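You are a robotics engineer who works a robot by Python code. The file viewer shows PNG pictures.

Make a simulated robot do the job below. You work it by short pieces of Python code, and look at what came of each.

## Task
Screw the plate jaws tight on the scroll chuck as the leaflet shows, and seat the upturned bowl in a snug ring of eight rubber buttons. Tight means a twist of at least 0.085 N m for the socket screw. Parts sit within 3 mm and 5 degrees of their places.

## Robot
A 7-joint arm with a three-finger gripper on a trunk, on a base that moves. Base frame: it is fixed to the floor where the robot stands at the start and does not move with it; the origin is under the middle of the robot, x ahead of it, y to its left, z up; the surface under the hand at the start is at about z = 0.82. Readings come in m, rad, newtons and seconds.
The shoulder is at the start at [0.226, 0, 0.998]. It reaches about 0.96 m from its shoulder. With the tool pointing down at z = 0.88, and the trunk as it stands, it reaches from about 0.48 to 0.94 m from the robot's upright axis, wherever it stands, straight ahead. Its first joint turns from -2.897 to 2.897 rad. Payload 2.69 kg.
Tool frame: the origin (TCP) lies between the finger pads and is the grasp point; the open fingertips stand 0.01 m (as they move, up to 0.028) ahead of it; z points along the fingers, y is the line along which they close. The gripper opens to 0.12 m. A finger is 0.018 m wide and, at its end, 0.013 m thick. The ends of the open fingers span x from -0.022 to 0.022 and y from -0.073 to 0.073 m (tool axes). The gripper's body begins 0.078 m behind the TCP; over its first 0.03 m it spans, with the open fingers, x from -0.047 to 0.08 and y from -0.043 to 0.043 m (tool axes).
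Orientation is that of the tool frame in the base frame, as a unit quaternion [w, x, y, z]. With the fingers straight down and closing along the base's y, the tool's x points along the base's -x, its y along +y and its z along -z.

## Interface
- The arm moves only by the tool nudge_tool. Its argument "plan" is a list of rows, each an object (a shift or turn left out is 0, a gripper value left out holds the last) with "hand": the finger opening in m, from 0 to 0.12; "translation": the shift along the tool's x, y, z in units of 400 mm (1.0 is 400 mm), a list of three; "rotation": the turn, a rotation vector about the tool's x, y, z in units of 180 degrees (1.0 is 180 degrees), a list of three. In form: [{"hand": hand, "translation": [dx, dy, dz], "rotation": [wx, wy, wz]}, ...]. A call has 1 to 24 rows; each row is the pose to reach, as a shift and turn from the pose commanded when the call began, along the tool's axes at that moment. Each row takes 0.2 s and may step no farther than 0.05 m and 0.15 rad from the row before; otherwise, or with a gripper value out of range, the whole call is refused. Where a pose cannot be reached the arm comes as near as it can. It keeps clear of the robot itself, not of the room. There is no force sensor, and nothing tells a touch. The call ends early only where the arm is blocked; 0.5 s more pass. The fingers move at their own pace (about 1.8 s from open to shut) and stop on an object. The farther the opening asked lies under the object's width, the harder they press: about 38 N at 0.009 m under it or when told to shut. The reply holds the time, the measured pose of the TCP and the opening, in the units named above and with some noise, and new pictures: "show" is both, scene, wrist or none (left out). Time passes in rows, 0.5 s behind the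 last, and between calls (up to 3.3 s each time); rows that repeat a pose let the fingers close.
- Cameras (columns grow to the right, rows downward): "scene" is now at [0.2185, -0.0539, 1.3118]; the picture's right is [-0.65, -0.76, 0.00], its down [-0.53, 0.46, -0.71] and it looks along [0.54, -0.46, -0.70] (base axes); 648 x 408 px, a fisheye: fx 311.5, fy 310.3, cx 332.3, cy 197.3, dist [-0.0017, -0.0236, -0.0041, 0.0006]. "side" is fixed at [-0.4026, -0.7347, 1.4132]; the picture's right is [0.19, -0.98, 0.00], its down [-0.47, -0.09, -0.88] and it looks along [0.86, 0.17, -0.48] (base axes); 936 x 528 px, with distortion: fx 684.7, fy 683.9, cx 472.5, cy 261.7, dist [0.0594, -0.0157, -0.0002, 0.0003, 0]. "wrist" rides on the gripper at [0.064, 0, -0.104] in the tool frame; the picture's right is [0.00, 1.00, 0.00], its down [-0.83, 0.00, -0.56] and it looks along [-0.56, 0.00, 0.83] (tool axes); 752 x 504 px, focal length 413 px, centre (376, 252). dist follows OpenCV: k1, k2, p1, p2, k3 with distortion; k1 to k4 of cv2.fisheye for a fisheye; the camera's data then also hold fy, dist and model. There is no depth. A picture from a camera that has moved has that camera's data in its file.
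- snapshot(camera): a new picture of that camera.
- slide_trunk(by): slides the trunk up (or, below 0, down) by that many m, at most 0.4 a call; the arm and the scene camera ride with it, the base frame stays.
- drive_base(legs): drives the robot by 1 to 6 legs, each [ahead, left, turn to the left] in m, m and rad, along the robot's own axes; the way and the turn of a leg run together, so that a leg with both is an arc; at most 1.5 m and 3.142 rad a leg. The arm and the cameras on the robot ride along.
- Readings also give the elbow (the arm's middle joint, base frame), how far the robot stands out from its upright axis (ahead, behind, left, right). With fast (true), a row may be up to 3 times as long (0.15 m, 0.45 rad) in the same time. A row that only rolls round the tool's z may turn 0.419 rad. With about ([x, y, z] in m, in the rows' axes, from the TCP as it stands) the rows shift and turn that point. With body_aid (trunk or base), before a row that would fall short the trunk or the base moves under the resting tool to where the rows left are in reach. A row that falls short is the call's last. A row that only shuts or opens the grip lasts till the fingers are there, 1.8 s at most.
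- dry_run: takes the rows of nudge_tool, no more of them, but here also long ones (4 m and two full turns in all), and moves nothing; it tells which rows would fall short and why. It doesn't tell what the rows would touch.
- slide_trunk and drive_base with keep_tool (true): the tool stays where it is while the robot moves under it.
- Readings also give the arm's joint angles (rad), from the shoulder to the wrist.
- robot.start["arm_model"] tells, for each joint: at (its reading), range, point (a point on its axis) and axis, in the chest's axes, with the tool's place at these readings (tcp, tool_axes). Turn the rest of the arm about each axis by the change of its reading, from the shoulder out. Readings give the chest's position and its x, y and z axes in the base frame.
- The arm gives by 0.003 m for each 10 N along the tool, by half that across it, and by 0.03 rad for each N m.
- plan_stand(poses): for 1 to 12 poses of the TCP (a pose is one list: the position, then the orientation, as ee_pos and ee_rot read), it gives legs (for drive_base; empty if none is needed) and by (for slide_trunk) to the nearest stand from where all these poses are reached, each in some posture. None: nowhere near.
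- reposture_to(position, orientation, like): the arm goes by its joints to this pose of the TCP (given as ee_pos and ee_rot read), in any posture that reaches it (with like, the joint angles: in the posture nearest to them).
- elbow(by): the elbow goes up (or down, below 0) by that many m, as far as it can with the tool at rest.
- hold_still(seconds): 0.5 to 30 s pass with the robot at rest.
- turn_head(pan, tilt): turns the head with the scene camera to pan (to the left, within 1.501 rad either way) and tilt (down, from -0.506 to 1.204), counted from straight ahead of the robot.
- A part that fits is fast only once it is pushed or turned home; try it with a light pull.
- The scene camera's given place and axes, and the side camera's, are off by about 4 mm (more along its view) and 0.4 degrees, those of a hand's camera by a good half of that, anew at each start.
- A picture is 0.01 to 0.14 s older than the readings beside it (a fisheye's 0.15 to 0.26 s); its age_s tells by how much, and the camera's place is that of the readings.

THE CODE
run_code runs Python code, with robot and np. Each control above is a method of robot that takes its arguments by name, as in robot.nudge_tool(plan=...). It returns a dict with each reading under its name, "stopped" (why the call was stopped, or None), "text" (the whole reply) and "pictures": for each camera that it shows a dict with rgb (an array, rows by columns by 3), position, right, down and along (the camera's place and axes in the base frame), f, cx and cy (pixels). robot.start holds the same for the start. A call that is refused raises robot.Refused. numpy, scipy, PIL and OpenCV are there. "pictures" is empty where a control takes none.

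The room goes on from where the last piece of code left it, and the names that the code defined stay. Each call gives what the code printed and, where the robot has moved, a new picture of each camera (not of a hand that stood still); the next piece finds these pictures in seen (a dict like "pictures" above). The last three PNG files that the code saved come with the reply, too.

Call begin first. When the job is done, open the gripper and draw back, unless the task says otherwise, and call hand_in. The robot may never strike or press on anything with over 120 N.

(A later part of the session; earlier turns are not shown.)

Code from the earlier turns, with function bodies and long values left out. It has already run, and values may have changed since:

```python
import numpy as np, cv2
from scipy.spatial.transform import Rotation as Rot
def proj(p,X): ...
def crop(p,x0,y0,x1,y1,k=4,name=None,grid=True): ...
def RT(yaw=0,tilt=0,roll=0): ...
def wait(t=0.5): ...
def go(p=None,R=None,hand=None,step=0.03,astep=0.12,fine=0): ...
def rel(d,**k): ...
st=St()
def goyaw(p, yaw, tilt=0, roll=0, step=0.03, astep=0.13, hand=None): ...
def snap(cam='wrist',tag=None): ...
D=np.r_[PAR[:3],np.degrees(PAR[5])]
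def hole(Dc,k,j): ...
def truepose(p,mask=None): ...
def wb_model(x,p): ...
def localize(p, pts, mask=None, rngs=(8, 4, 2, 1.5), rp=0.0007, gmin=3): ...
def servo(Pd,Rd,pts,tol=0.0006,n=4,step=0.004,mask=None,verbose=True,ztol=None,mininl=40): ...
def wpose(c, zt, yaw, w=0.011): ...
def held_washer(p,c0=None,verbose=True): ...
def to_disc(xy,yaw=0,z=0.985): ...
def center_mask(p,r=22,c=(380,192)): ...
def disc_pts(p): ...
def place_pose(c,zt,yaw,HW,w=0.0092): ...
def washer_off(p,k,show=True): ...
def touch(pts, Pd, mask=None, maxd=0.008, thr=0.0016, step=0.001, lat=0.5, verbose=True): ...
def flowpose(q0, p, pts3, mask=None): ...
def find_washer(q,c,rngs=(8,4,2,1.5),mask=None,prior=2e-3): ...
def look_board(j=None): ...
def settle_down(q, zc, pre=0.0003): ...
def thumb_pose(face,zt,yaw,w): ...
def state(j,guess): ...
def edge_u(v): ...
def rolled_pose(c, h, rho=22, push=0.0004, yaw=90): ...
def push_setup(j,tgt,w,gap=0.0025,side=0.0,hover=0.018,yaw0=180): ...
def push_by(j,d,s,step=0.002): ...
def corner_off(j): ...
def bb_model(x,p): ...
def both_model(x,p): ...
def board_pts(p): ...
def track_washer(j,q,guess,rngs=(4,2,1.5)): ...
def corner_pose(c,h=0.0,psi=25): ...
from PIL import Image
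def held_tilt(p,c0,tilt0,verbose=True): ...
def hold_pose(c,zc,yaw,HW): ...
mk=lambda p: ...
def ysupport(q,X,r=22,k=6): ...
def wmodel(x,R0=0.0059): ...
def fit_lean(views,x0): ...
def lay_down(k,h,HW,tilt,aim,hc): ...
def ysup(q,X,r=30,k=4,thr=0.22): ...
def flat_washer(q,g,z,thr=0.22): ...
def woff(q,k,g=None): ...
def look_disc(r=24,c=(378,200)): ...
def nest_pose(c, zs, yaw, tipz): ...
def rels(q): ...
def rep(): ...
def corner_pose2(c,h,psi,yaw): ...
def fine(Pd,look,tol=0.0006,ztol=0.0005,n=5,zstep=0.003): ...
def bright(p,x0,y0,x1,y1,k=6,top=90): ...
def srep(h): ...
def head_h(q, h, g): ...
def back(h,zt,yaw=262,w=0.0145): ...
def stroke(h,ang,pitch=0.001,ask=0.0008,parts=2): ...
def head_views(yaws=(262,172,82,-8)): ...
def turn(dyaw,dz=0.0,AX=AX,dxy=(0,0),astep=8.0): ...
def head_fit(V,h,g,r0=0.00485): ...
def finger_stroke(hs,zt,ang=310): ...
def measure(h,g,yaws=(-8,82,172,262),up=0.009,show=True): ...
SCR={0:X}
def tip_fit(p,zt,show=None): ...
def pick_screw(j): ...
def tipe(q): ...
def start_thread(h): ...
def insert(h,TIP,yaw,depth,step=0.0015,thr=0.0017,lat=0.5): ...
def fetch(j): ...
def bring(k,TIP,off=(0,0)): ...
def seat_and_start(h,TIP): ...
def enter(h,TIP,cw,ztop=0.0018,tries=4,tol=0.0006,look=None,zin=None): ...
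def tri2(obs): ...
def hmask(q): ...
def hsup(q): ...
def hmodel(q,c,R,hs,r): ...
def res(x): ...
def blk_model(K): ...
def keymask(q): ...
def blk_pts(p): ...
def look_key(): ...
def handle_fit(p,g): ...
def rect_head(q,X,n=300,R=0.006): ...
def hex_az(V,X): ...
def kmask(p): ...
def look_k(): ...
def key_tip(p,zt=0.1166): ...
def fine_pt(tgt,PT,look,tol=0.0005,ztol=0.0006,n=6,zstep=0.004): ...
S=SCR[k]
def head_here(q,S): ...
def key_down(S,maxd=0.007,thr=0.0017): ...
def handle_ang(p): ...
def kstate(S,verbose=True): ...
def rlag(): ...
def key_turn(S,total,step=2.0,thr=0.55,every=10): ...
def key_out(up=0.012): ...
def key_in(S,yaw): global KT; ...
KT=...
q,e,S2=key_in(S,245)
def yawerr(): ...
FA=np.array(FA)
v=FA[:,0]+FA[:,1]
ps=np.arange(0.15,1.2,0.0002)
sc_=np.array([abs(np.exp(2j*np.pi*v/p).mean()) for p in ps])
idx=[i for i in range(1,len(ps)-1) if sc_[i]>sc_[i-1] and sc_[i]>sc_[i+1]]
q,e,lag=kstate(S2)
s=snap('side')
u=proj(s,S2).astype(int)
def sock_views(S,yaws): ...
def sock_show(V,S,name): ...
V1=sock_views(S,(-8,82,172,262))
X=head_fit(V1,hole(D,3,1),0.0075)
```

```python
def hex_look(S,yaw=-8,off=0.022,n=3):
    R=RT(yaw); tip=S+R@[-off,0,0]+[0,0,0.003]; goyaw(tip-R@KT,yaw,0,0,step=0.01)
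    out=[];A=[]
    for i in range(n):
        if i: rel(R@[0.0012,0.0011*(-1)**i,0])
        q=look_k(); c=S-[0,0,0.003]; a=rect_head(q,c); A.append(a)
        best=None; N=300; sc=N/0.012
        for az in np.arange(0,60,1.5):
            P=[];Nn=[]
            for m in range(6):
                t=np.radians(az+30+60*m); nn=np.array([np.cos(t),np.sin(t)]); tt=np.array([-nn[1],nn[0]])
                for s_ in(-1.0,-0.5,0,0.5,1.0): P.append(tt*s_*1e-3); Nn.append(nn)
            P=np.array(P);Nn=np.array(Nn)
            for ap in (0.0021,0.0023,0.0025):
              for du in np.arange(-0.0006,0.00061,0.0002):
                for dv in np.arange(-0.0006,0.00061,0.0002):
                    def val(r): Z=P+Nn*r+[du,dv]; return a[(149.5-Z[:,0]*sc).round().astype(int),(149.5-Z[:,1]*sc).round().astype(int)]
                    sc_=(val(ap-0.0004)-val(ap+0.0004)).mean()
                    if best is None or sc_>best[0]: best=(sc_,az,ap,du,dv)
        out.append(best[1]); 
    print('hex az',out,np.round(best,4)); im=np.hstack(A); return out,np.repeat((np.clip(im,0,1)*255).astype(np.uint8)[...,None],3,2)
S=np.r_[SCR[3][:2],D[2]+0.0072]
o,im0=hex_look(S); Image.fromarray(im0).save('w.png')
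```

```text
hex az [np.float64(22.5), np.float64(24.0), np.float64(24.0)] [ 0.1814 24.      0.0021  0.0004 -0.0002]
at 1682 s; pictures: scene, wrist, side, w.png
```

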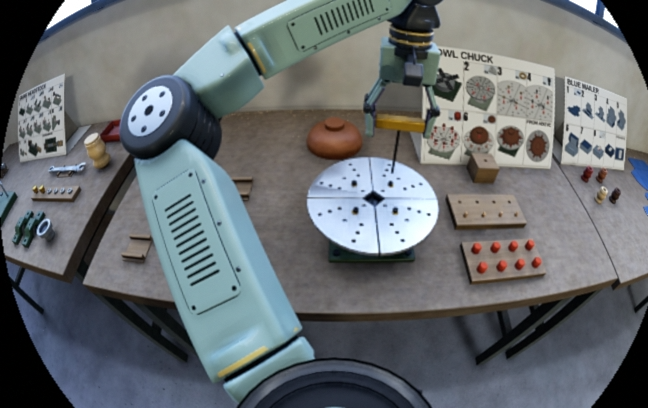

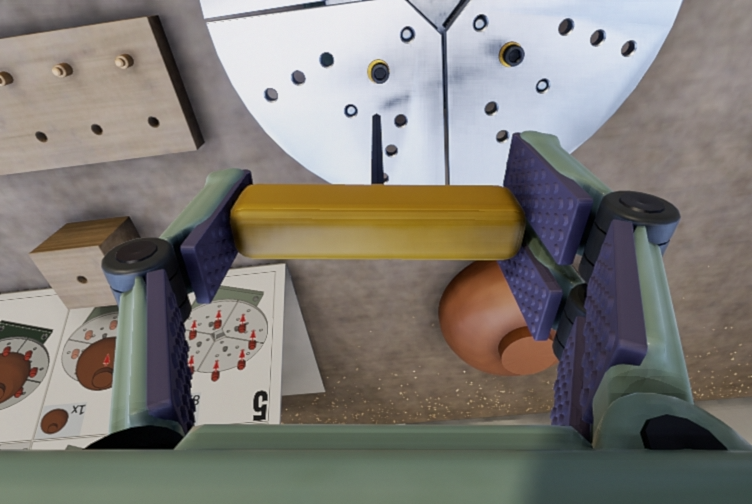

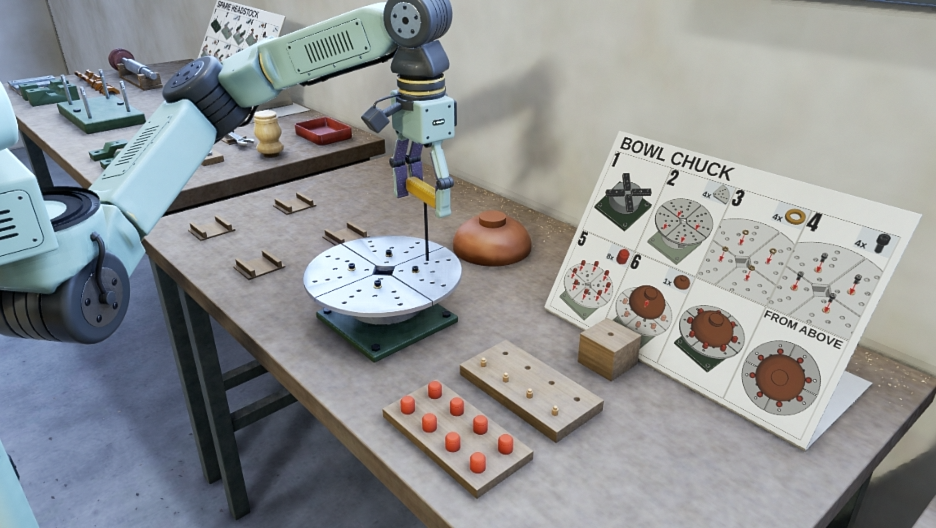

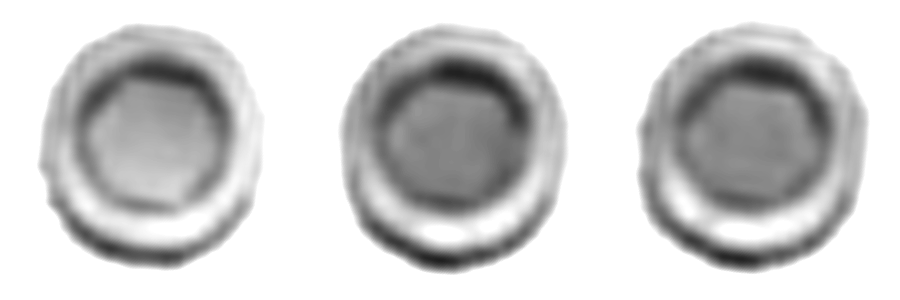

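```python
def key_at(S,yaw):
    R=RT(yaw); rel([0,0,0.005],step=0.003); goyaw(S+[0,0,0.008]-R@KT,yaw,0,0,step=0.01); return key_in(S,yaw)
def profile(S,total,step=1.5):
    out=[]
    for i in range(int(round(total/step))):
        turn(-step,0,AX=KT); q,dr=yawerr(); e=q['TP']+q['TR']@KT-S; out.append([st.ytr[0],dr[2],handle_ang(q)[0],e[2]*1e3,(st.cp+st.cR@KT-S)[2]*1e3])
        if dr[2]>0.7: break
    out=np.array(out); print(np.round(out,2)); return out
q,e,S2=key_at(S,83.5)
assert e[2]<-0.0028
PR=profile(S2,45)
```

```text
need [-0.97  1.53 -3.34]
  need [-0.92  0.56  0.72]
  need [0.57 0.78 0.51]
handle (np.float64(0.2602917060442917), np.float64(185.0229785184217))
   head shift [-0.19 -0.06] in tool [ 0.08  0.19 -0.  ] 29
  need [ 0.41  0.77 -4.99]
  need [ 0.32 -0.36 -1.8 ]
  need [ 0.31 -0.34  0.33]
  tip [-0.31  0.39  0.09] lag -0.12
  tip [-0.69  0.33 -0.84] lag -0.05
  tip [-0.36  0.46 -1.19] lag 0.60
  tip [-0.07  0.58 -1.42] lag 1.37
  tip [-0.07  0.66 -3.59] lag 0.20
  tip [ 0.09  0.59 -3.68] lag 1.11
  tip [ 0.11  0.62 -3.69] lag 2.10
[[82.   -0.06  0.23 -3.7  -8.14]
 [80.5  -0.03  0.2  -3.7  -8.14]
 [79.   -0.04  0.2  -3.71 -8.14]
 [77.5   0.06  0.24 -3.71 -8.14]
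 [76.    0.09  0.24 -3.7  -8.14]
 [74.5   0.13  0.25 -3.71 -8.14]
 [73.    0.1   0.25 -3.68 -8.14]
 [71.5   0.33  0.26 -3.65 -8.14]
 [70.    0.34  0.28 -3.62 -8.14]
 [68.5  -0.01  0.29 -3.62 -8.14]
 [67.    0.22  0.31 -3.63 -8.14]
 [65.5   0.43  0.32 -3.63 -8.14]
 [64.    0.56  0.31 -3.57 -8.14]
 [62.5   0.31  0.32 -3.74 -8.14]
 [61.    0.31  0.32 -3.56 -8.14]
 [59.5   0.7   0.34 -3.67 -8.14]
 [58.    0.57  0.34 -3.55 -8.14]
 [56.5   0.52  0.34 -3.57 -8.14]
 [55.    0.45  0.31 -3.47 -8.14]
 [53.5   0.42  0.31 -3.52 -8.14]
 [52.    0.64  0.31 -3.54 -8.14]
 [50.5   0.66  0.32 -3.59 -8.14]
 [49.    0.61  0.35 -3.48 -8.14]
 [47.5   0.6   0.35 -3.48 -8.14]
 [46.    0.61  0.37 -3.44 -8.14]
 [44.5   0.55  0.38 -3.41 -8.14]
 [43.    0.46  0.39 -3.37 -8.14]
 [41.5   0.38  0.42 -3.39 -8.14]
 [40.    0.63  0.39 -3.38 -8.14]
 [38.5   0.65  0.32 -3.57 -8.14]]
at 1726 s; pictures: scene, wrist, side
```

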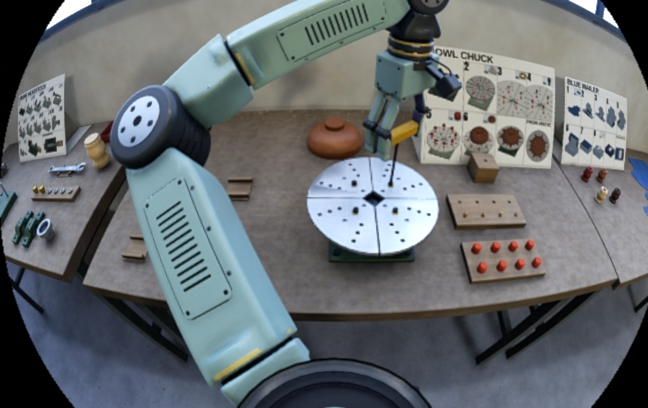

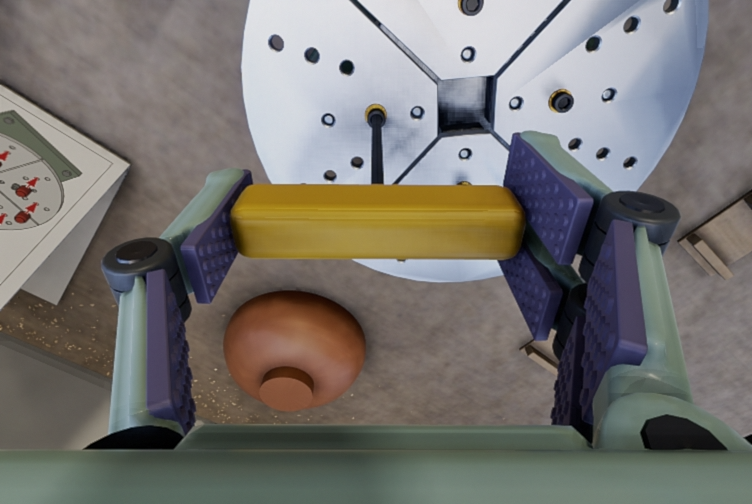

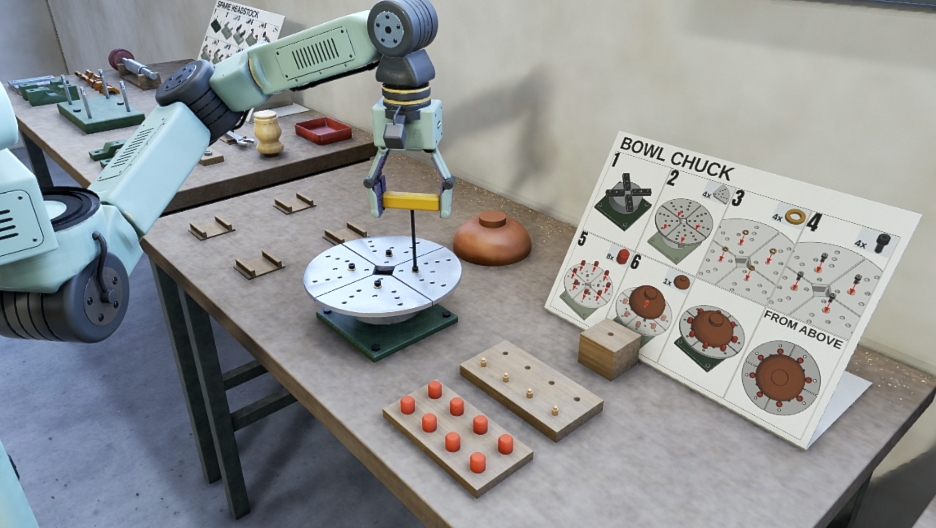

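```python
def release(S,maxback=9.0):
    b=0
    while b<maxback:
        turn(1.0,0,AX=KT); b+=1; q,dr=yawerr(); print('  back %.0f lag %.2f'%(b,dr[2]))
        if b>=3 and dr[2]<0.12: break
    for i in range(8):
        rel([0,0,0.002],step=0.001); q,dr=yawerr(); e=q['TP']+q['TR']@KT-S; c=(st.cp+st.cR@KT-S)[2]; print('  lift: tip %.2f cmd %.2f lag %.2f'%(e[2]*1e3,c*1e3,dr[2]))
        if e[2]>0.002: return True
        if c-e[2]>0.002: return False
ok=release(S2); print(ok)
if ok:
    rel([0,0,0.004],step=0.002); o,im1=hex_look(S); Image.fromarray(np.vstack([im0,im1])).save('w.png')
```

```text
back 1 lag 0.26
  back 2 lag 0.23
  back 3 lag 0.15
  back 4 lag 0.32
  back 5 lag 0.32
  back 6 lag 0.13
  back 7 lag -0.04
  lift: tip -3.50 cmd -6.14 lag 0.09
  lift: tip -3.47 cmd -4.14 lag 0.13
  lift: tip -3.42 cmd -2.14 lag 0.13
  lift: tip -3.40 cmd -0.14 lag 0.16
False
at 1737 s; pictures: scene, wrist, side
```

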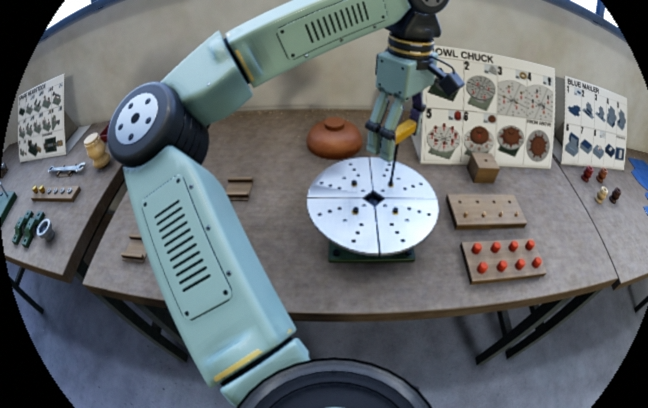

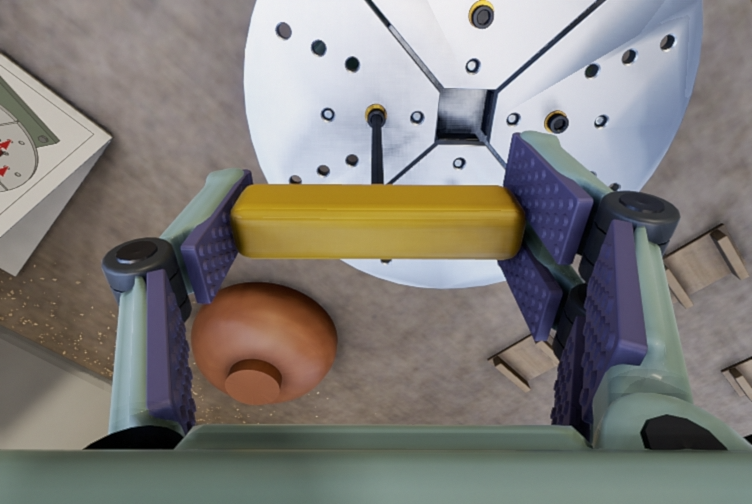

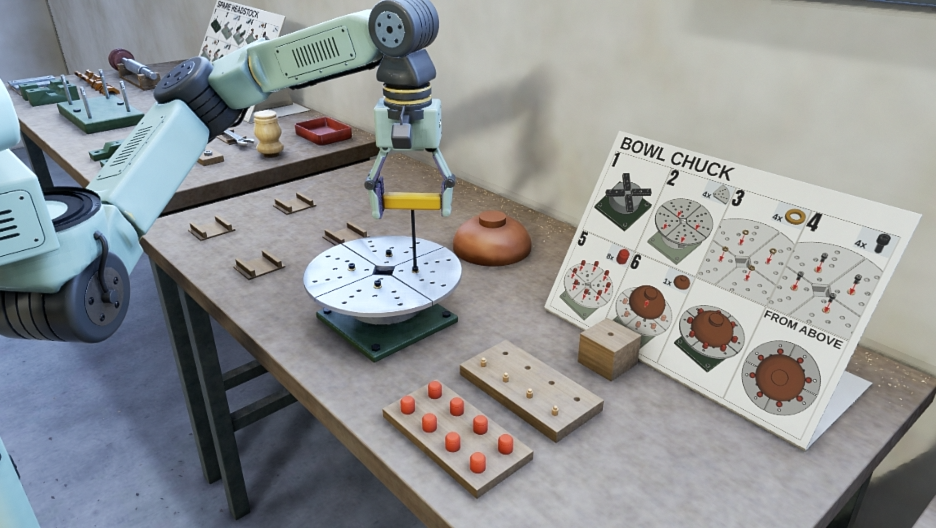

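```python
rel([0,0,-0.002],step=0.001)
for i in range(14):
    turn(1.5,0,AX=KT); q,dr=yawerr(); e=q['TP']+q['TR']@KT-S2; print('  yaw %.1f lag %.2f tip %.2f'%(st.ytr[0],dr[2],e[2]*1e3))
    if e[2]>-0.002: break
if e[2]>-0.002:
    rel([0,0,0.007],step=0.002); q=look_k(); e=q['TP']+q['TR']@KT-S2; print(e); assert e[2]>0.003
    o,im1=hex_look(S); Image.fromarray(np.vstack([im0,im1])).save('w.png')
```

```text
yaw 47.0 lag 0.05 tip -3.40
  yaw 48.5 lag -0.03 tip -2.79
  yaw 50.0 lag -0.02 tip -1.44
[0.     0.0003 0.0074]
hex az [np.float64(0.0), np.float64(3.0), np.float64(4.5)] [ 0.1863  4.5     0.0021  0.0004 -0.0002]
at 1747 s; pictures: scene, wrist, side, w.png
```

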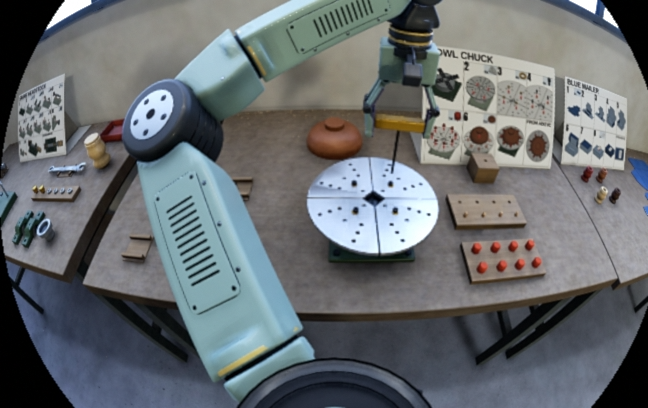

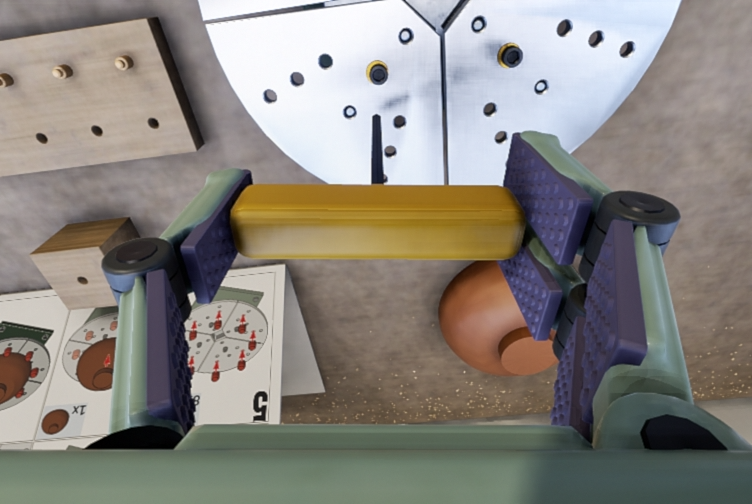

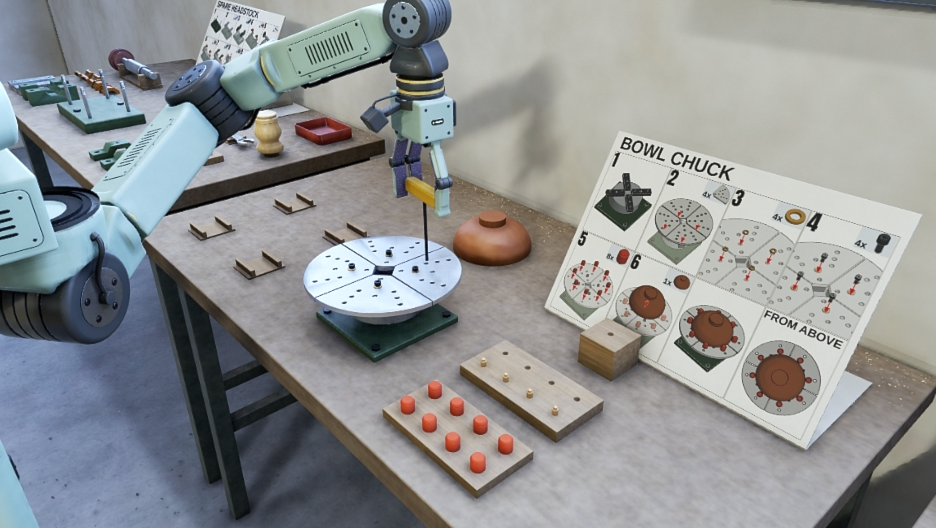

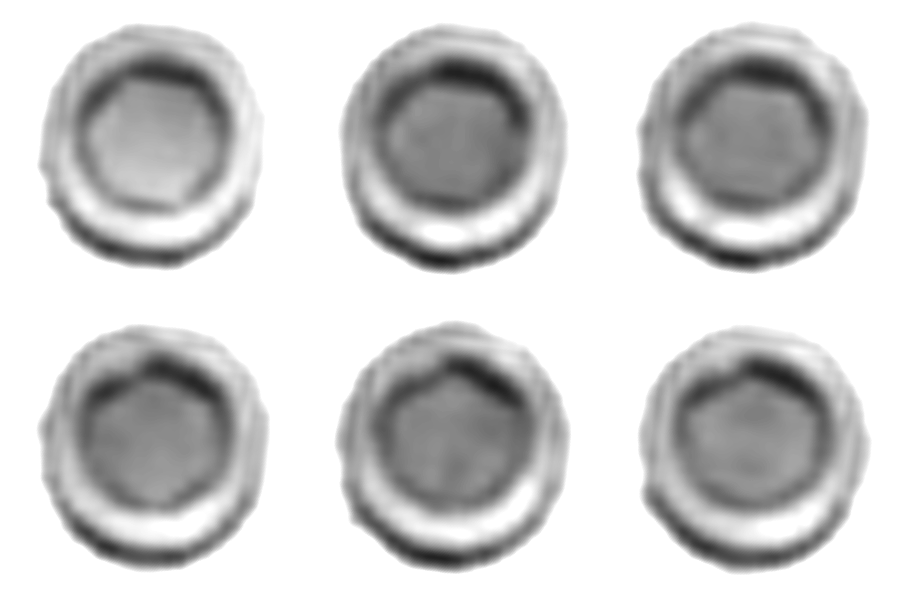

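```python
def pull_out(S):
    # unwind, take the push off, then turn back under a light pull until the key slides out
    turn(5.0,0,AX=KT); q=look_k(); z0=(q['TP']+q['TR']@KT-S)[2]; rel([0,0,0.005],step=0.001)
    for i in range(14):
        q,dr=yawerr(); e=q['TP']+q['TR']@KT-S; print('  out: yaw %.1f lag %.2f tip %.2f'%(st.ytr[0],dr[2],e[2]*1e3))
        if e[2]>z0+0.0012: break
        turn(1.5,0.0002,AX=KT)
    else: raise RuntimeError('key stuck')
    rel([0,0,0.008],step=0.002); q=look_k(); e=q['TP']+q['TR']@KT-S; print('  free at %.1f'%(e[2]*1e3)); assert e[2]>0.002
def circmean(o): return (np.degrees(np.angle(np.exp(6j*np.radians(o)).mean()))/6)%60
def seat_key(S,az,ymax=268):
    yaw=az+60*np.floor((ymax-az)/60); q,e,S2=key_at(S,yaw)
    for i in range(6):
        if e[2]<-0.0028: break
        if i==0: rel([0,0,0.001])
        turn([4,-8,12,-16,20,-24][i],0,AX=KT); q,e,lag=kstate(S2)
    assert e[2]<-0.0028
    return S2
def coarse(S,total,chunk=50):
    done=0
    while done<total-1e-6:
        a=min(chunk,total-done,np.degrees(2.88-st.q[6])); 
        if a<2: break
        turn(-a,-0.001*a/360,AX=KT,astep=7); done+=a; q,dr=yawerr(); e=q['TP']+q['TR']@KT-S; print('  yaw %.0f lag %.2f tip'%(st.ytr[0],dr[2]),np.round(e*1e3,1))
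        assert dr[2]<0.45 and abs(e[:2]).max()<0.0025
    return done
rel([0,0,0.012],step=0.004)
k=1; S=SCR[k].copy(); R=RT(-8); go(S+R@[-0.022,0,0]+[0,0,0.015]-R@KT,R,step=0.02)
o,im=hex_look(S); az=circmean(o); print(az); Image.fromarray(im).save('w.png')
S2=seat_key(S,az); y0=st.ytr[0]; d1=coarse(S2,330); y1=st.ytr[0]; pull_out(S2); print(y0,y1)
```

```text
hex az [np.float64(58.5), np.float64(52.5), np.float64(30.0)] [ 0.0933 30.      0.0021  0.0006  0.    ]
51.46995771673303
  need [-2.71  0.59 -3.02]
  need [ 0.59  1.86 -0.17]
  need [ 0.66 -0.18  1.27]
handle (np.float64(0.5142355370537012), np.float64(185.19301066556548))
   head shift [-0.11 -0.01] in tool [-0.07 -0.08 -0.  ] 29
  need [ 0.54 -0.19 -4.28]
  need [ 0.59 -0.32 -2.02]
  need [ 0.63 -0.23 -0.27]
  need [ 0.63 -0.24 -0.29]
  need [ 0.62 -0.24 -0.29]
  need [-0.52 -0.27 -0.35]
  need [ 0.55 -0.29 -0.05]
  need [ 0.54 -0.27 -0.04]
  tip [0.48 0.28 1.09] lag 0.54
  tip [ 0.52  0.25 -0.05] lag 0.40
  tip [ 0.02 -0.   -1.06] lag 0.39
  tip [-0.2  -0.26 -2.66] lag -0.21
  tip [-0.21 -0.24 -3.75] lag -0.30
  tip [-0.2  -0.24 -3.75] lag 0.70
  tip [-0.23 -0.24 -3.79] lag 1.66
  tip [-0.18 -0.24 -3.68] lag 2.77
  yaw 181 lag -0.09 tip [ 0.   0.1 -3.2]
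  yaw 131 lag -0.13 tip [ 0.1  0.1 -3.3]
  yaw 81 lag 0.01 tip [ 0.2  0.1 -3.4]
  yaw 31 lag -0.13 tip [ 0.2 -0.  -3.7]
  yaw -19 lag 0.02 tip [ 0.3 -0.1 -4.1]
  yaw -53 lag 0.11 tip [ 0.2 -0.2 -4.4]
  yaw -55 lag 0.15 tip [ 0.2 -0.2 -4.4]
  out: yaw -49.7 lag -0.28 tip -2.36
  free at 4.8
231.46995771673303 -54.74097493553498
at 1801 s; pictures: scene, wrist, side, w.png
```

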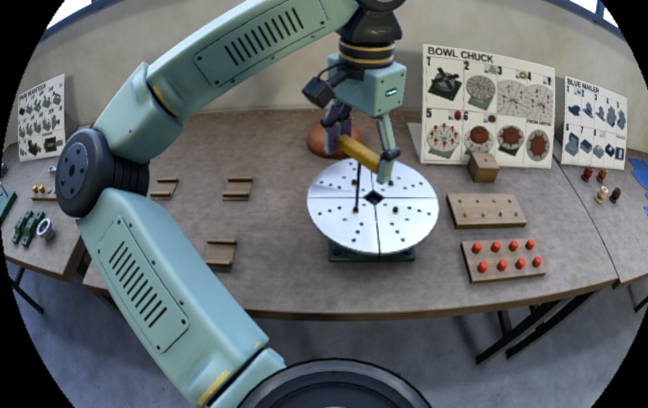

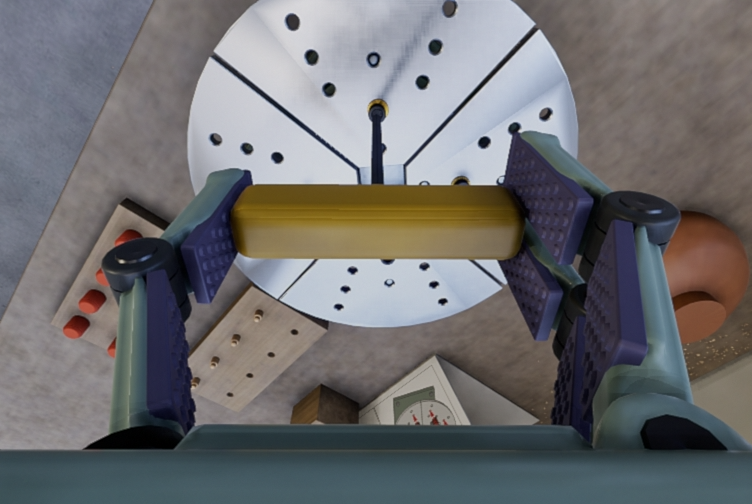

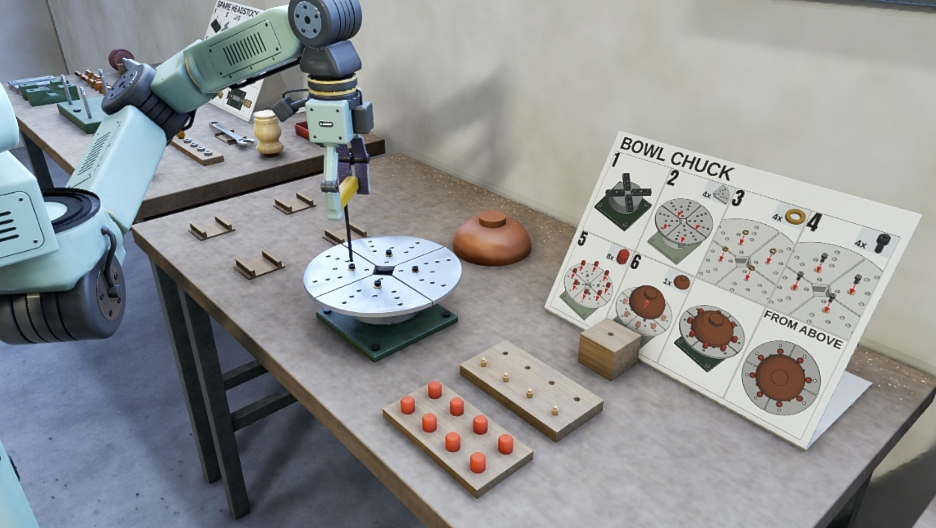

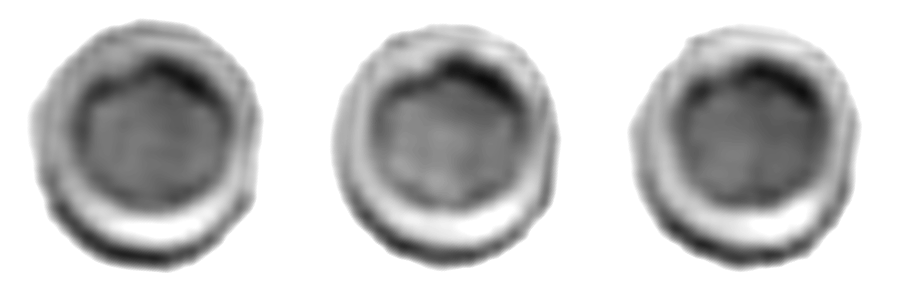

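```python
def tighten(S,step=3.0,thr=0.40,maxn=70):
    L=[]
    for i in range(maxn):
        if st.q[6]>2.88: why='limit'; break
        turn(-step,-0.001*step/360*(np.mean(L[-3:])<0.25 if L else 1),AX=KT); q,dr=yawerr(); e=q['TP']+q['TR']@KT-S; L.append(dr[2])
        if i%10==9: print('  yaw %.0f'%st.ytr[0],np.round(L[-10:],2),'tip',np.round(e*1e3,1))
        if (len(L)>=4 and np.mean(L[-4:])>thr+0.03 and min(L[-4:])>0.27) or dr[2]>0.85: why='tight'; break
        if abs(e[:2]).max()>0.0025 or e[2]>-0.0022: why='off'; break
    else: why='more'
    print(why,'yaw %.0f'%st.ytr[0],np.round(L[-10:],2)); return why
S=SCR[k]-[0,0,0.0008]
S2=seat_key(S,(y1+12)%60); coarse(S2,140,chunk=35); why=tighten(S2)
```

```text
need [-0.13  1.35 -4.31]
  need [-1.65  1.26 -0.48]
  need [ 0.37  0.22 -0.28]
handle (np.float64(0.43883524559660597), np.float64(185.0377233049171))
   head shift [0.05 0.01] in tool [0.02 0.05 0.  ] 29
  need [ 0.36  0.22 -5.81]
  need [ 1.1  -0.25 -1.62]
  need [ 0.11 -0.16 -0.31]
  tip [-0.11  0.61  1.16] lag 0.34
  tip [-0.04  0.67  0.1 ] lag 0.28
  tip [-0.03  0.28 -2.22] lag -1.03
  tip [-0.01  0.28 -2.37] lag -0.18
  tip [-0.06 -0.03 -2.98] lag 0.20
  tip [-0.07 -0.04 -3.  ] lag 1.19
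  tip [-0.06 -0.05 -3.  ] lag 2.18
  yaw 222 lag -0.17 tip [-0.2  0.  -3.6]
  yaw 187 lag 0.03 tip [ 0.1  0.2 -3.1]
  yaw 152 lag 0.11 tip [-0.   0.1 -3.5]
  yaw 117 lag 0.09 tip [-0.1  0.2 -3.3]
  yaw 87 [ 0.17  0.14  0.15  0.13  0.12 -0.22 -0.06 -0.    0.03 -0.  ] tip [ 0.   0.1 -3.2]
  yaw 57 [-0.07  0.05  0.08  0.09 -0.12  0.07  0.12  0.09  0.09  0.15] tip [ 0.  -0.  -3.8]
  yaw 27 [-0.02  0.11  0.18  0.17 -0.14  0.01  0.06  0.15 -0.05 -0.27] tip [-0.2 -0.3 -3.7]
  yaw -3 [-0.26  0.24 -0.25  0.2   0.06  0.08  0.12  0.16  0.14 -0.1 ] tip [-0.2 -0.  -4.1]
  yaw -33 [ 0.09  0.08 -0.06  0.14  0.17  0.25 -0.08  0.22  0.17 -0.07] tip [-0.3  0.1 -4. ]
limit yaw -57 [ 0.17 -0.07  0.33  0.18  0.19  0.03  0.2   0.23  0.29  0.16]
at 1891 s; pictures: scene, wrist, side
```

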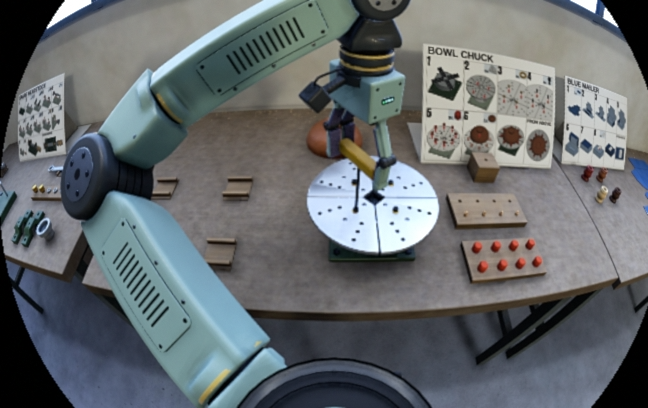

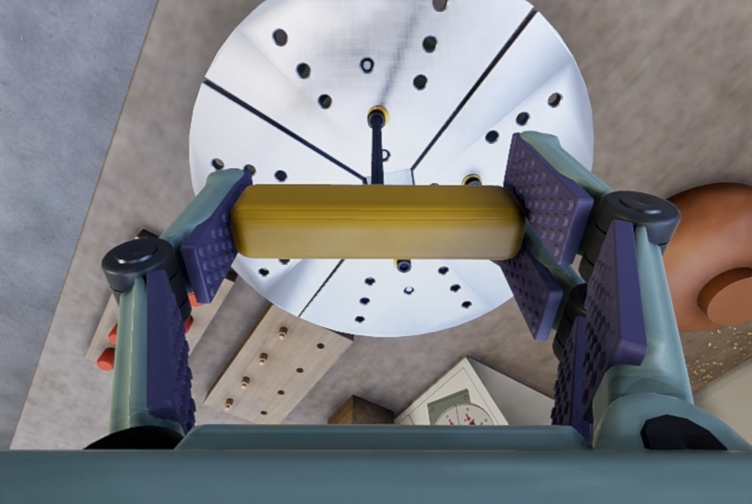

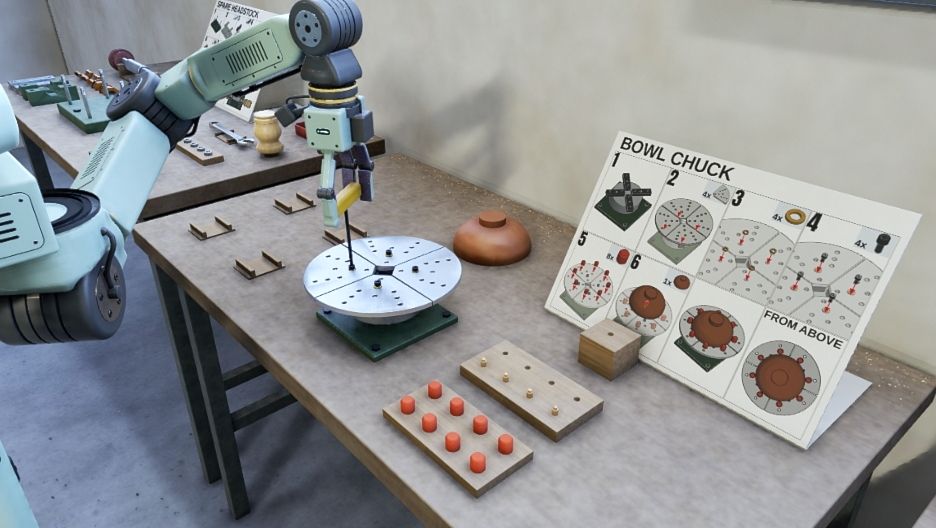

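```python
y1=st.ytr[0]; pull_out(S2); yo=st.ytr[0]; print('released after',yo-y1)
S=SCR[k]-[0,0,0.0016]
o,im0=hex_look(S); az=circmean(o); print(az,(yo+12)%60)
S2=seat_key(S,az if abs((az-yo-12+30)%60-30)<12 else (yo+12)%60,ymax=150); y0=st.ytr[0]; why=tighten(S2,step=2.0,maxn=50); print(y0)
```

```text
out: yaw -51.7 lag 0.03 tip -3.72
  out: yaw -50.2 lag -0.15 tip -2.48
  free at 6.8
released after 6.5
hex az [np.float64(15.0), np.float64(15.0), np.float64(15.0)] [ 0.1466 15.      0.0021  0.0004  0.    ]
15.0 21.75902506446505
  need [-0.77  3.33 -3.81]
  need [-0.69 -0.95 -1.19]
  need [-0.71  0.11 -0.1 ]
handle (np.float64(0.31318320627990864), np.float64(185.13674762957984))
   head shift [-0.11  0.04] in tool [-0.11  0.05  0.  ] 25
  need [-0.81  0.13 -5.63]
  need [ 0.29  0.27 -2.23]
  need [0.23 0.75 0.34]
  need [ 0.23 -0.26 -0.41]
  tip [-0.2   0.22  0.78] lag -0.10
  tip [ 0.12  0.02 -0.5 ] lag -0.39
  tip [ 0.25  0.09 -1.52] lag -0.41
  tip [ 0.2   0.1  -2.78] lag -0.66
  tip [ 0.19  0.1  -2.92] lag 0.19
  tip [ 0.17  0.09 -2.98] lag 1.14
  tip [ 0.19  0.07 -2.91] lag 2.20
  yaw 115 [-0.2  -0.06  0.03  0.07  0.15  0.09  0.2   0.44  0.16  0.36] tip [ 0.2 -0.  -2.7]
  yaw 95 [-0.    0.24  0.34  0.1   0.38  0.03  0.33  0.13  0.39  0.11] tip [ 0.1 -0.1 -2.6]
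  yaw 75 [0.44 0.46 0.21 0.38 0.17 0.35 0.18 0.57 0.38 0.23] tip [ 0.1 -0.  -3. ]
  yaw 55 [0.64 0.16 0.59 0.51 0.4  0.25 0.31 0.34 0.33 0.4 ] tip [ 0.1 -0.  -3.3]
  yaw 35 [0.53 0.43 0.31 0.41 0.35 0.33 0.29 0.3  0.25 0.29] tip [ 0.1 -0.1 -3. ]
more yaw 35 [0.53 0.43 0.31 0.41 0.35 0.33 0.29 0.3  0.25 0.29]
135.0
at 1971 s; pictures: scene, wrist, side
```

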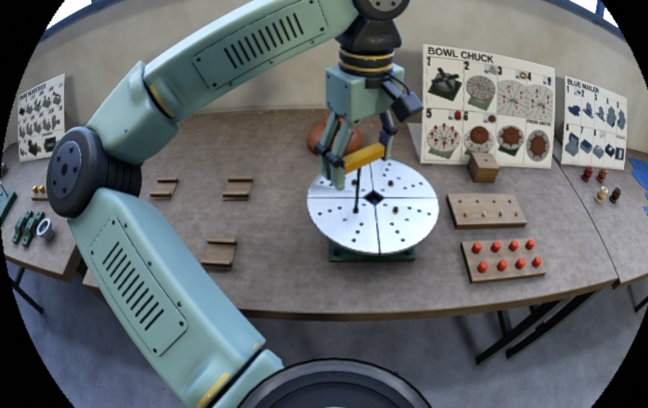

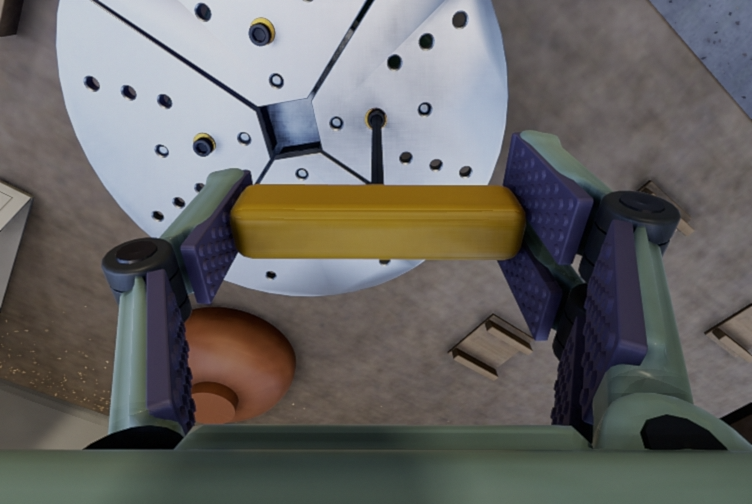

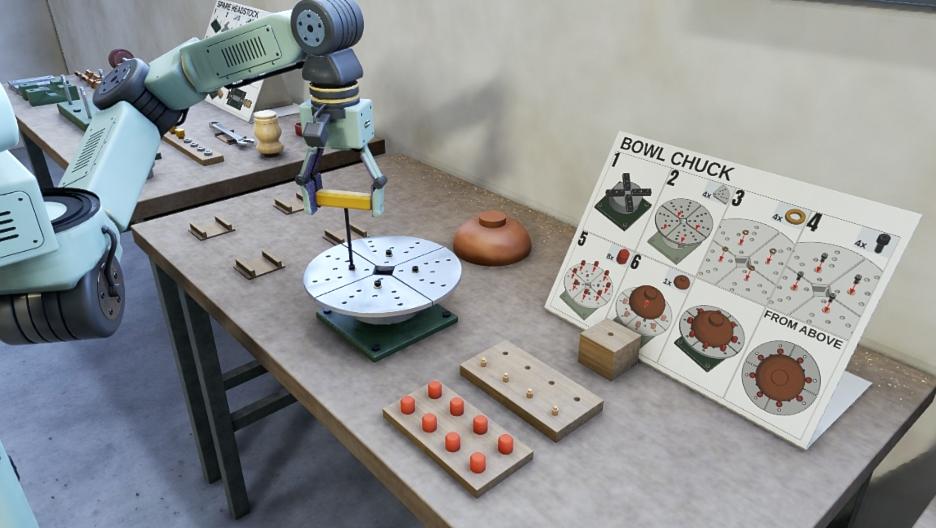

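```python
def tighten(S,step=3.0,goal=0.47,maxn=70,n=6):
    L=[]
    for i in range(maxn):
        if st.q[6]>2.88: why='limit'; break
        turn(-step,-0.0007*step/360,AX=KT); q,dr=yawerr(); e=q['TP']+q['TR']@KT-S; L.append(dr[2])
        if i%10==9: print('  yaw %.0f mean %.2f'%(st.ytr[0],np.mean(L[-10:])),np.round(L[-10:],2),'tip',np.round(e*1e3,1),'cmd %.1f'%((st.cp+st.cR@KT-S)[2]*1e3))
        if (len(L)>=n and np.mean(L[-n:])>goal) or dr[2]>0.9: why='tight'; break
        if abs(e[:2]).max()>0.0025 or e[2]>-0.002: why='off'; break
    else: why='more'
    print(why,'yaw %.0f'%st.ytr[0],np.round(L[-10:],2)); return why
why=tighten(S2,step=2.0,maxn=20)
```

```text
yaw 15 mean 0.02 [ 0.17  0.36  0.1   0.25  0.09  0.11 -0.1  -0.18 -0.3  -0.27] tip [ 0.1 -0.1 -3.2] cmd -9.2
  yaw -5 mean 0.00 [-0.37 -0.04 -0.09 -0.2   0.07  0.08  0.12  0.2   0.25 -0.02] tip [ 0.2 -0.1 -3.3] cmd -9.2
more yaw -5 [-0.37 -0.04 -0.09 -0.2   0.07  0.08  0.12  0.2   0.25 -0.02]
at 1991 s; pictures: scene, wrist, side
```

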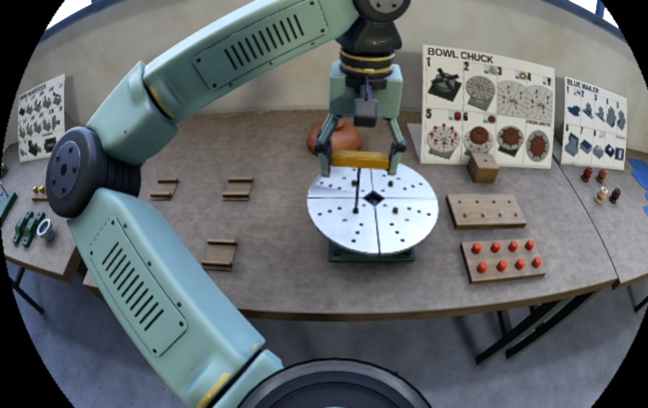

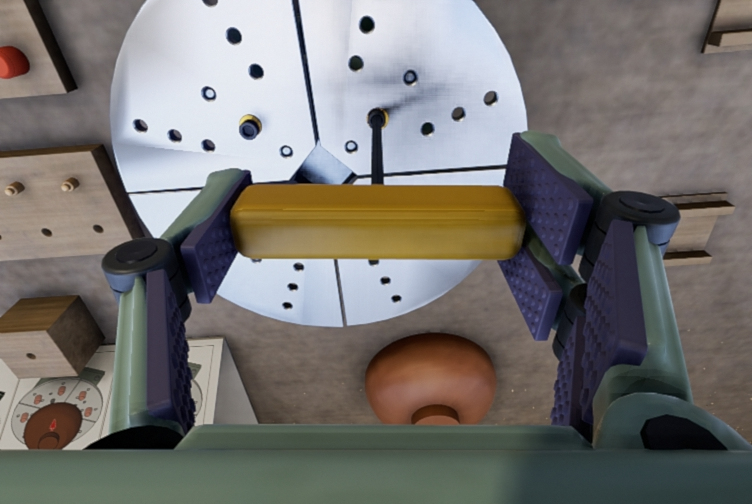

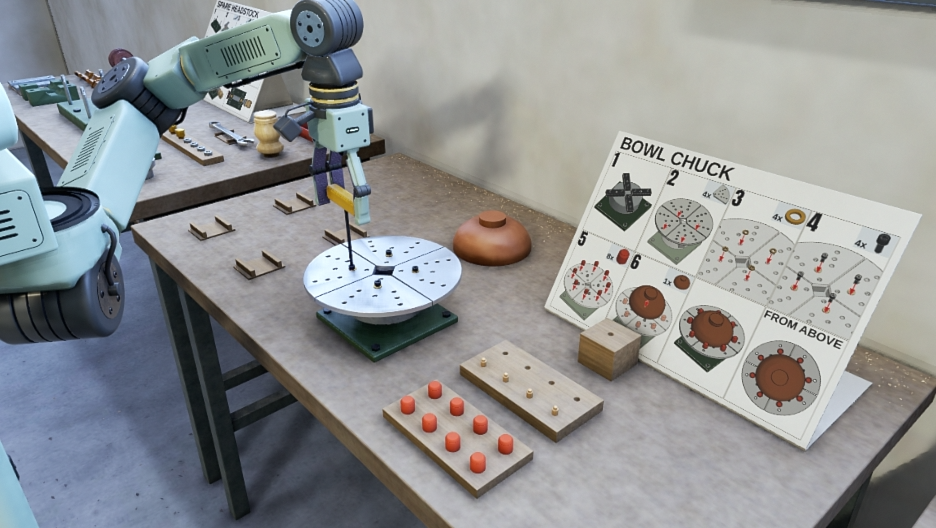

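```python
why=tighten(S2,step=1.0,maxn=22,goal=0.6); y1=st.ytr[0]; pull_out(S2); print('released after',st.ytr[0]-y1)
o,im1=hex_look(S); print(circmean(o)); Image.fromarray(np.vstack([im0,im1])).save('w.png')
```

```text
yaw -15 mean 0.08 [ 0.04  0.06  0.03  0.08  0.14  0.   -0.04  0.08  0.14  0.22] tip [ 0.2 -0.1 -3.3] cmd -9.2
  yaw -25 mean 0.43 [0.31 0.36 0.44 0.33 0.45 0.35 0.64 0.57 0.46 0.37] tip [ 0.1 -0.1 -3.2] cmd -9.3
more yaw -27 [0.44 0.33 0.45 0.35 0.64 0.57 0.46 0.37 0.49 0.37]
  out: yaw -22.0 lag 0.10 tip -3.24
  out: yaw -20.5 lag 0.05 tip -3.17
  out: yaw -19.0 lag -0.12 tip -3.04
  out: yaw -17.5 lag -0.11 tip -2.02
  free at 7.9
released after 9.5
hex az [np.float64(55.5), np.float64(15.0), np.float64(52.5)] [ 0.1413 52.5     0.0021  0.0004 -0.0002]
59.04062715219539
at 2024 s; pictures: scene, wrist, side, w.png
```

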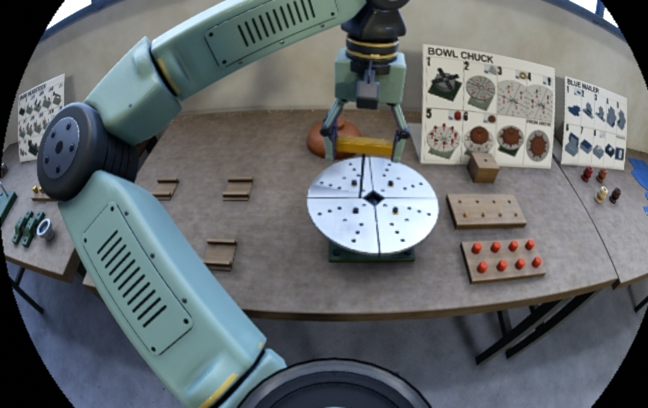

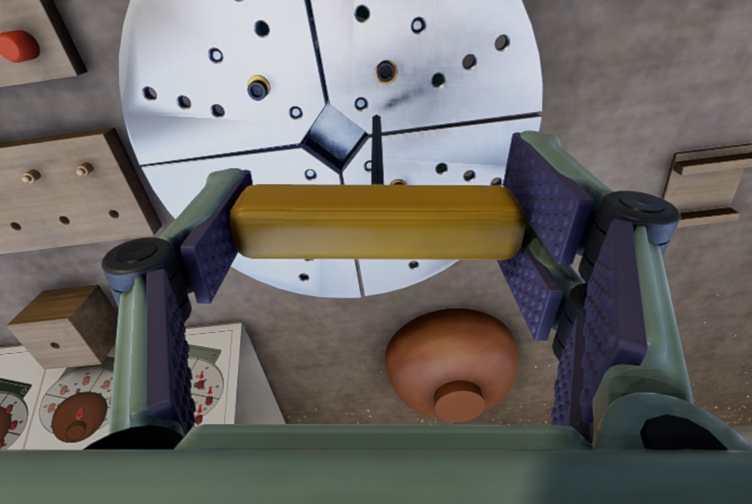

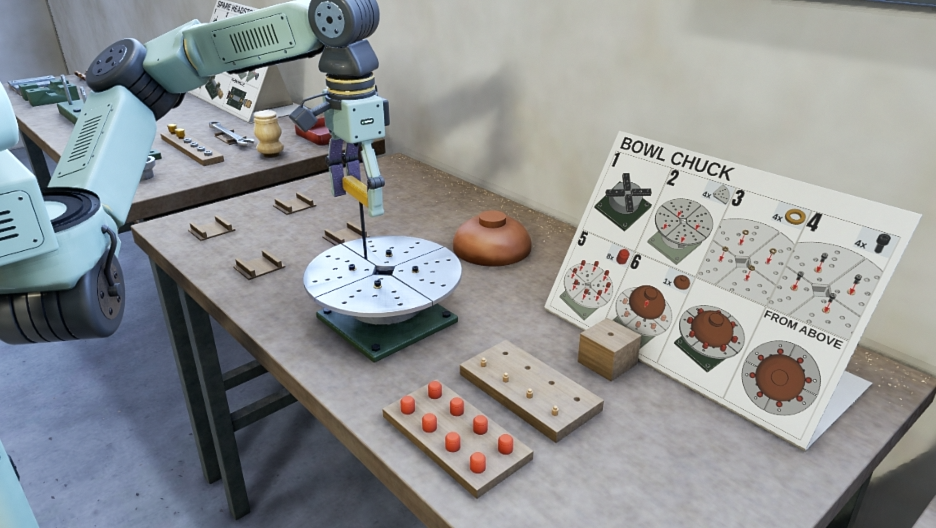

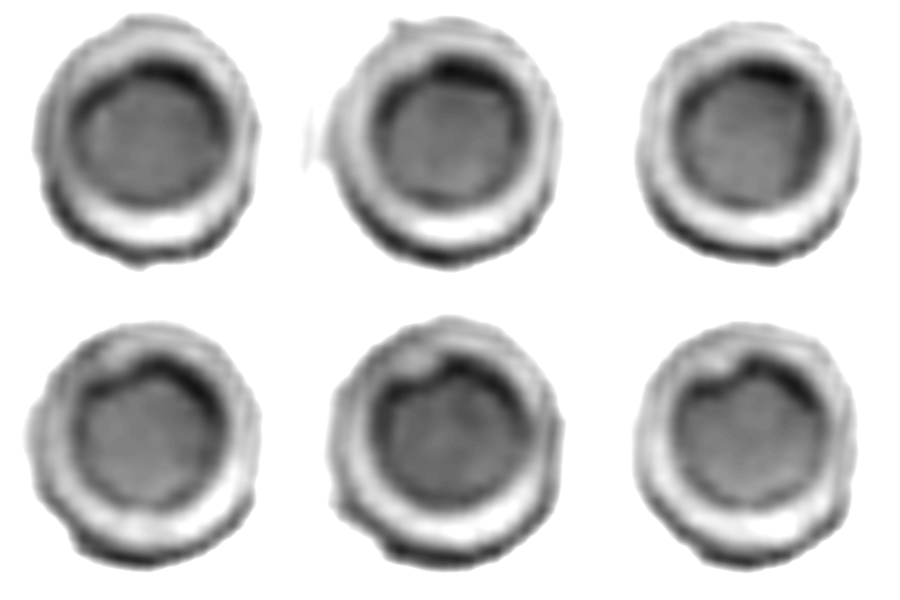

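```python
def to_screw(S):
    rel([0,0,0.014],step=0.004); R=RT(-8); goyaw(S+R@[-0.022,0,0]+[0,0,0.016]-R@KT,-8,0,0,step=0.02)
def robust_az(o):
    o=np.array(o); d=np.abs((o[:,None]-o[None]+30)%60-30); m=o[np.argmin(d.sum(1))]; keep=np.abs((o-m+30)%60-30)<9; return circmean(o[keep])
k=2; S=SCR[k].copy(); to_screw(S)
o,im=hex_look(S,n=4); az=robust_az(o); print(az); Image.fromarray(im).save('w.png')
S2=seat_key(S,az); y0=st.ytr[0]; d1=coarse(S2,330); y1=st.ytr[0]; pull_out(S2); print(y0,y1)
S=SCR[k]-[0,0,0.0008]
S2=seat_key(S,(y1+10)%60); y2=st.ytr[0]; coarse(S2,200,chunk=40); print(y2,st.ytr[0])
```

```text
hex az [np.float64(6.0), np.float64(55.5), np.float64(46.5), np.float64(15.0)] [ 0.1075 15.      0.0021  0.0006 -0.0002]
6.0
  need [-2.65  4.3  -4.55]
  need [ 0.88  0.02 -0.32]
  need [ 0.86  0.03 -0.35]
  need [ 0.88  0.06 -0.33]
handle (np.float64(0.5536982452529161), np.float64(185.23798080561923))
   head shift [-0.07 -0.16] in tool [-0.17  0.   -0.  ] 29
  need [ 0.83 -0.07 -5.83]
  need [-0.31 -0.05 -2.3 ]
  need [-0.38  0.   -0.72]
  need [-0.33 -0.36 -0.02]
  tip [0.28 0.43 0.28] lag -0.20
  tip [ 0.11  0.32 -1.12] lag -0.60
  tip [ 0.14  0.22 -2.4 ] lag -0.87
  tip [ 0.14  0.24 -3.55] lag -1.03
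  tip [ 0.14  0.24 -3.55] lag -0.02
  tip [ 0.18  0.23 -3.57] lag 0.95
  tip [ 0.15  0.26 -3.58] lag 1.94
  yaw 196 lag 0.17 tip [ 0.5  0.  -2.9]
  yaw 146 lag 0.13 tip [ 0.4 -0.2 -3.6]
  yaw 96 lag -0.06 tip [ 0.  -0.  -4.2]
  yaw 46 lag 0.18 tip [-0.1 -0.1 -4.2]
  yaw -4 lag -0.16 tip [-0.2  0.  -4.2]
  yaw -54 lag -0.02 tip [ 0.1  0.2 -4.2]
  yaw -63 lag 0.00 tip [ 0.1  0.2 -4.2]
  out: yaw -57.5 lag -0.14 tip -1.83
  free at 5.5
246.0 -62.53707114744927
  need [-2.28  4.48 -4.41]
  need [ 0.22  0.29 -0.85]
handle (np.float64(0.6252811291782867), np.float64(185.23745938619933))
   head shift [ 0.05 -0.16] in tool [-0.13  0.1  -0.  ] 29
  need [ 0.23  0.15 -6.36]
  need [ 0.44  0.18 -2.4 ]
  need [1.43 0.37 0.37]
  need [0.41 0.31 0.54]
  tip [-0.39 -0.32 -0.22] lag -0.19
  tip [-0.19 -0.01 -1.11] lag -0.08
  tip [-0.24  0.18 -1.3 ] lag 0.73
  tip [-0.22  0.28 -3.47] lag -0.44
  tip [-0.22  0.28 -3.47] lag 0.56
  tip [-0.2   0.28 -3.66] lag 1.37
  tip [-0.1   0.28 -3.69] lag 2.34
  yaw 207 lag 0.10 tip [ 0.3  0.2 -3. ]
  yaw 167 lag -0.02 tip [ 0.4  0.1 -3.6]
  yaw 127 lag -0.04 tip [ 0.3 -0.  -3.7]
  yaw 87 lag -0.03 tip [-0.1 -0.  -4.3]
  yaw 47 lag 0.07 tip [-0.  -0.1 -4. ]
247.46292885255073 47.46292885255073
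at 2109 s; pictures: scene, wrist, side, w.png
```

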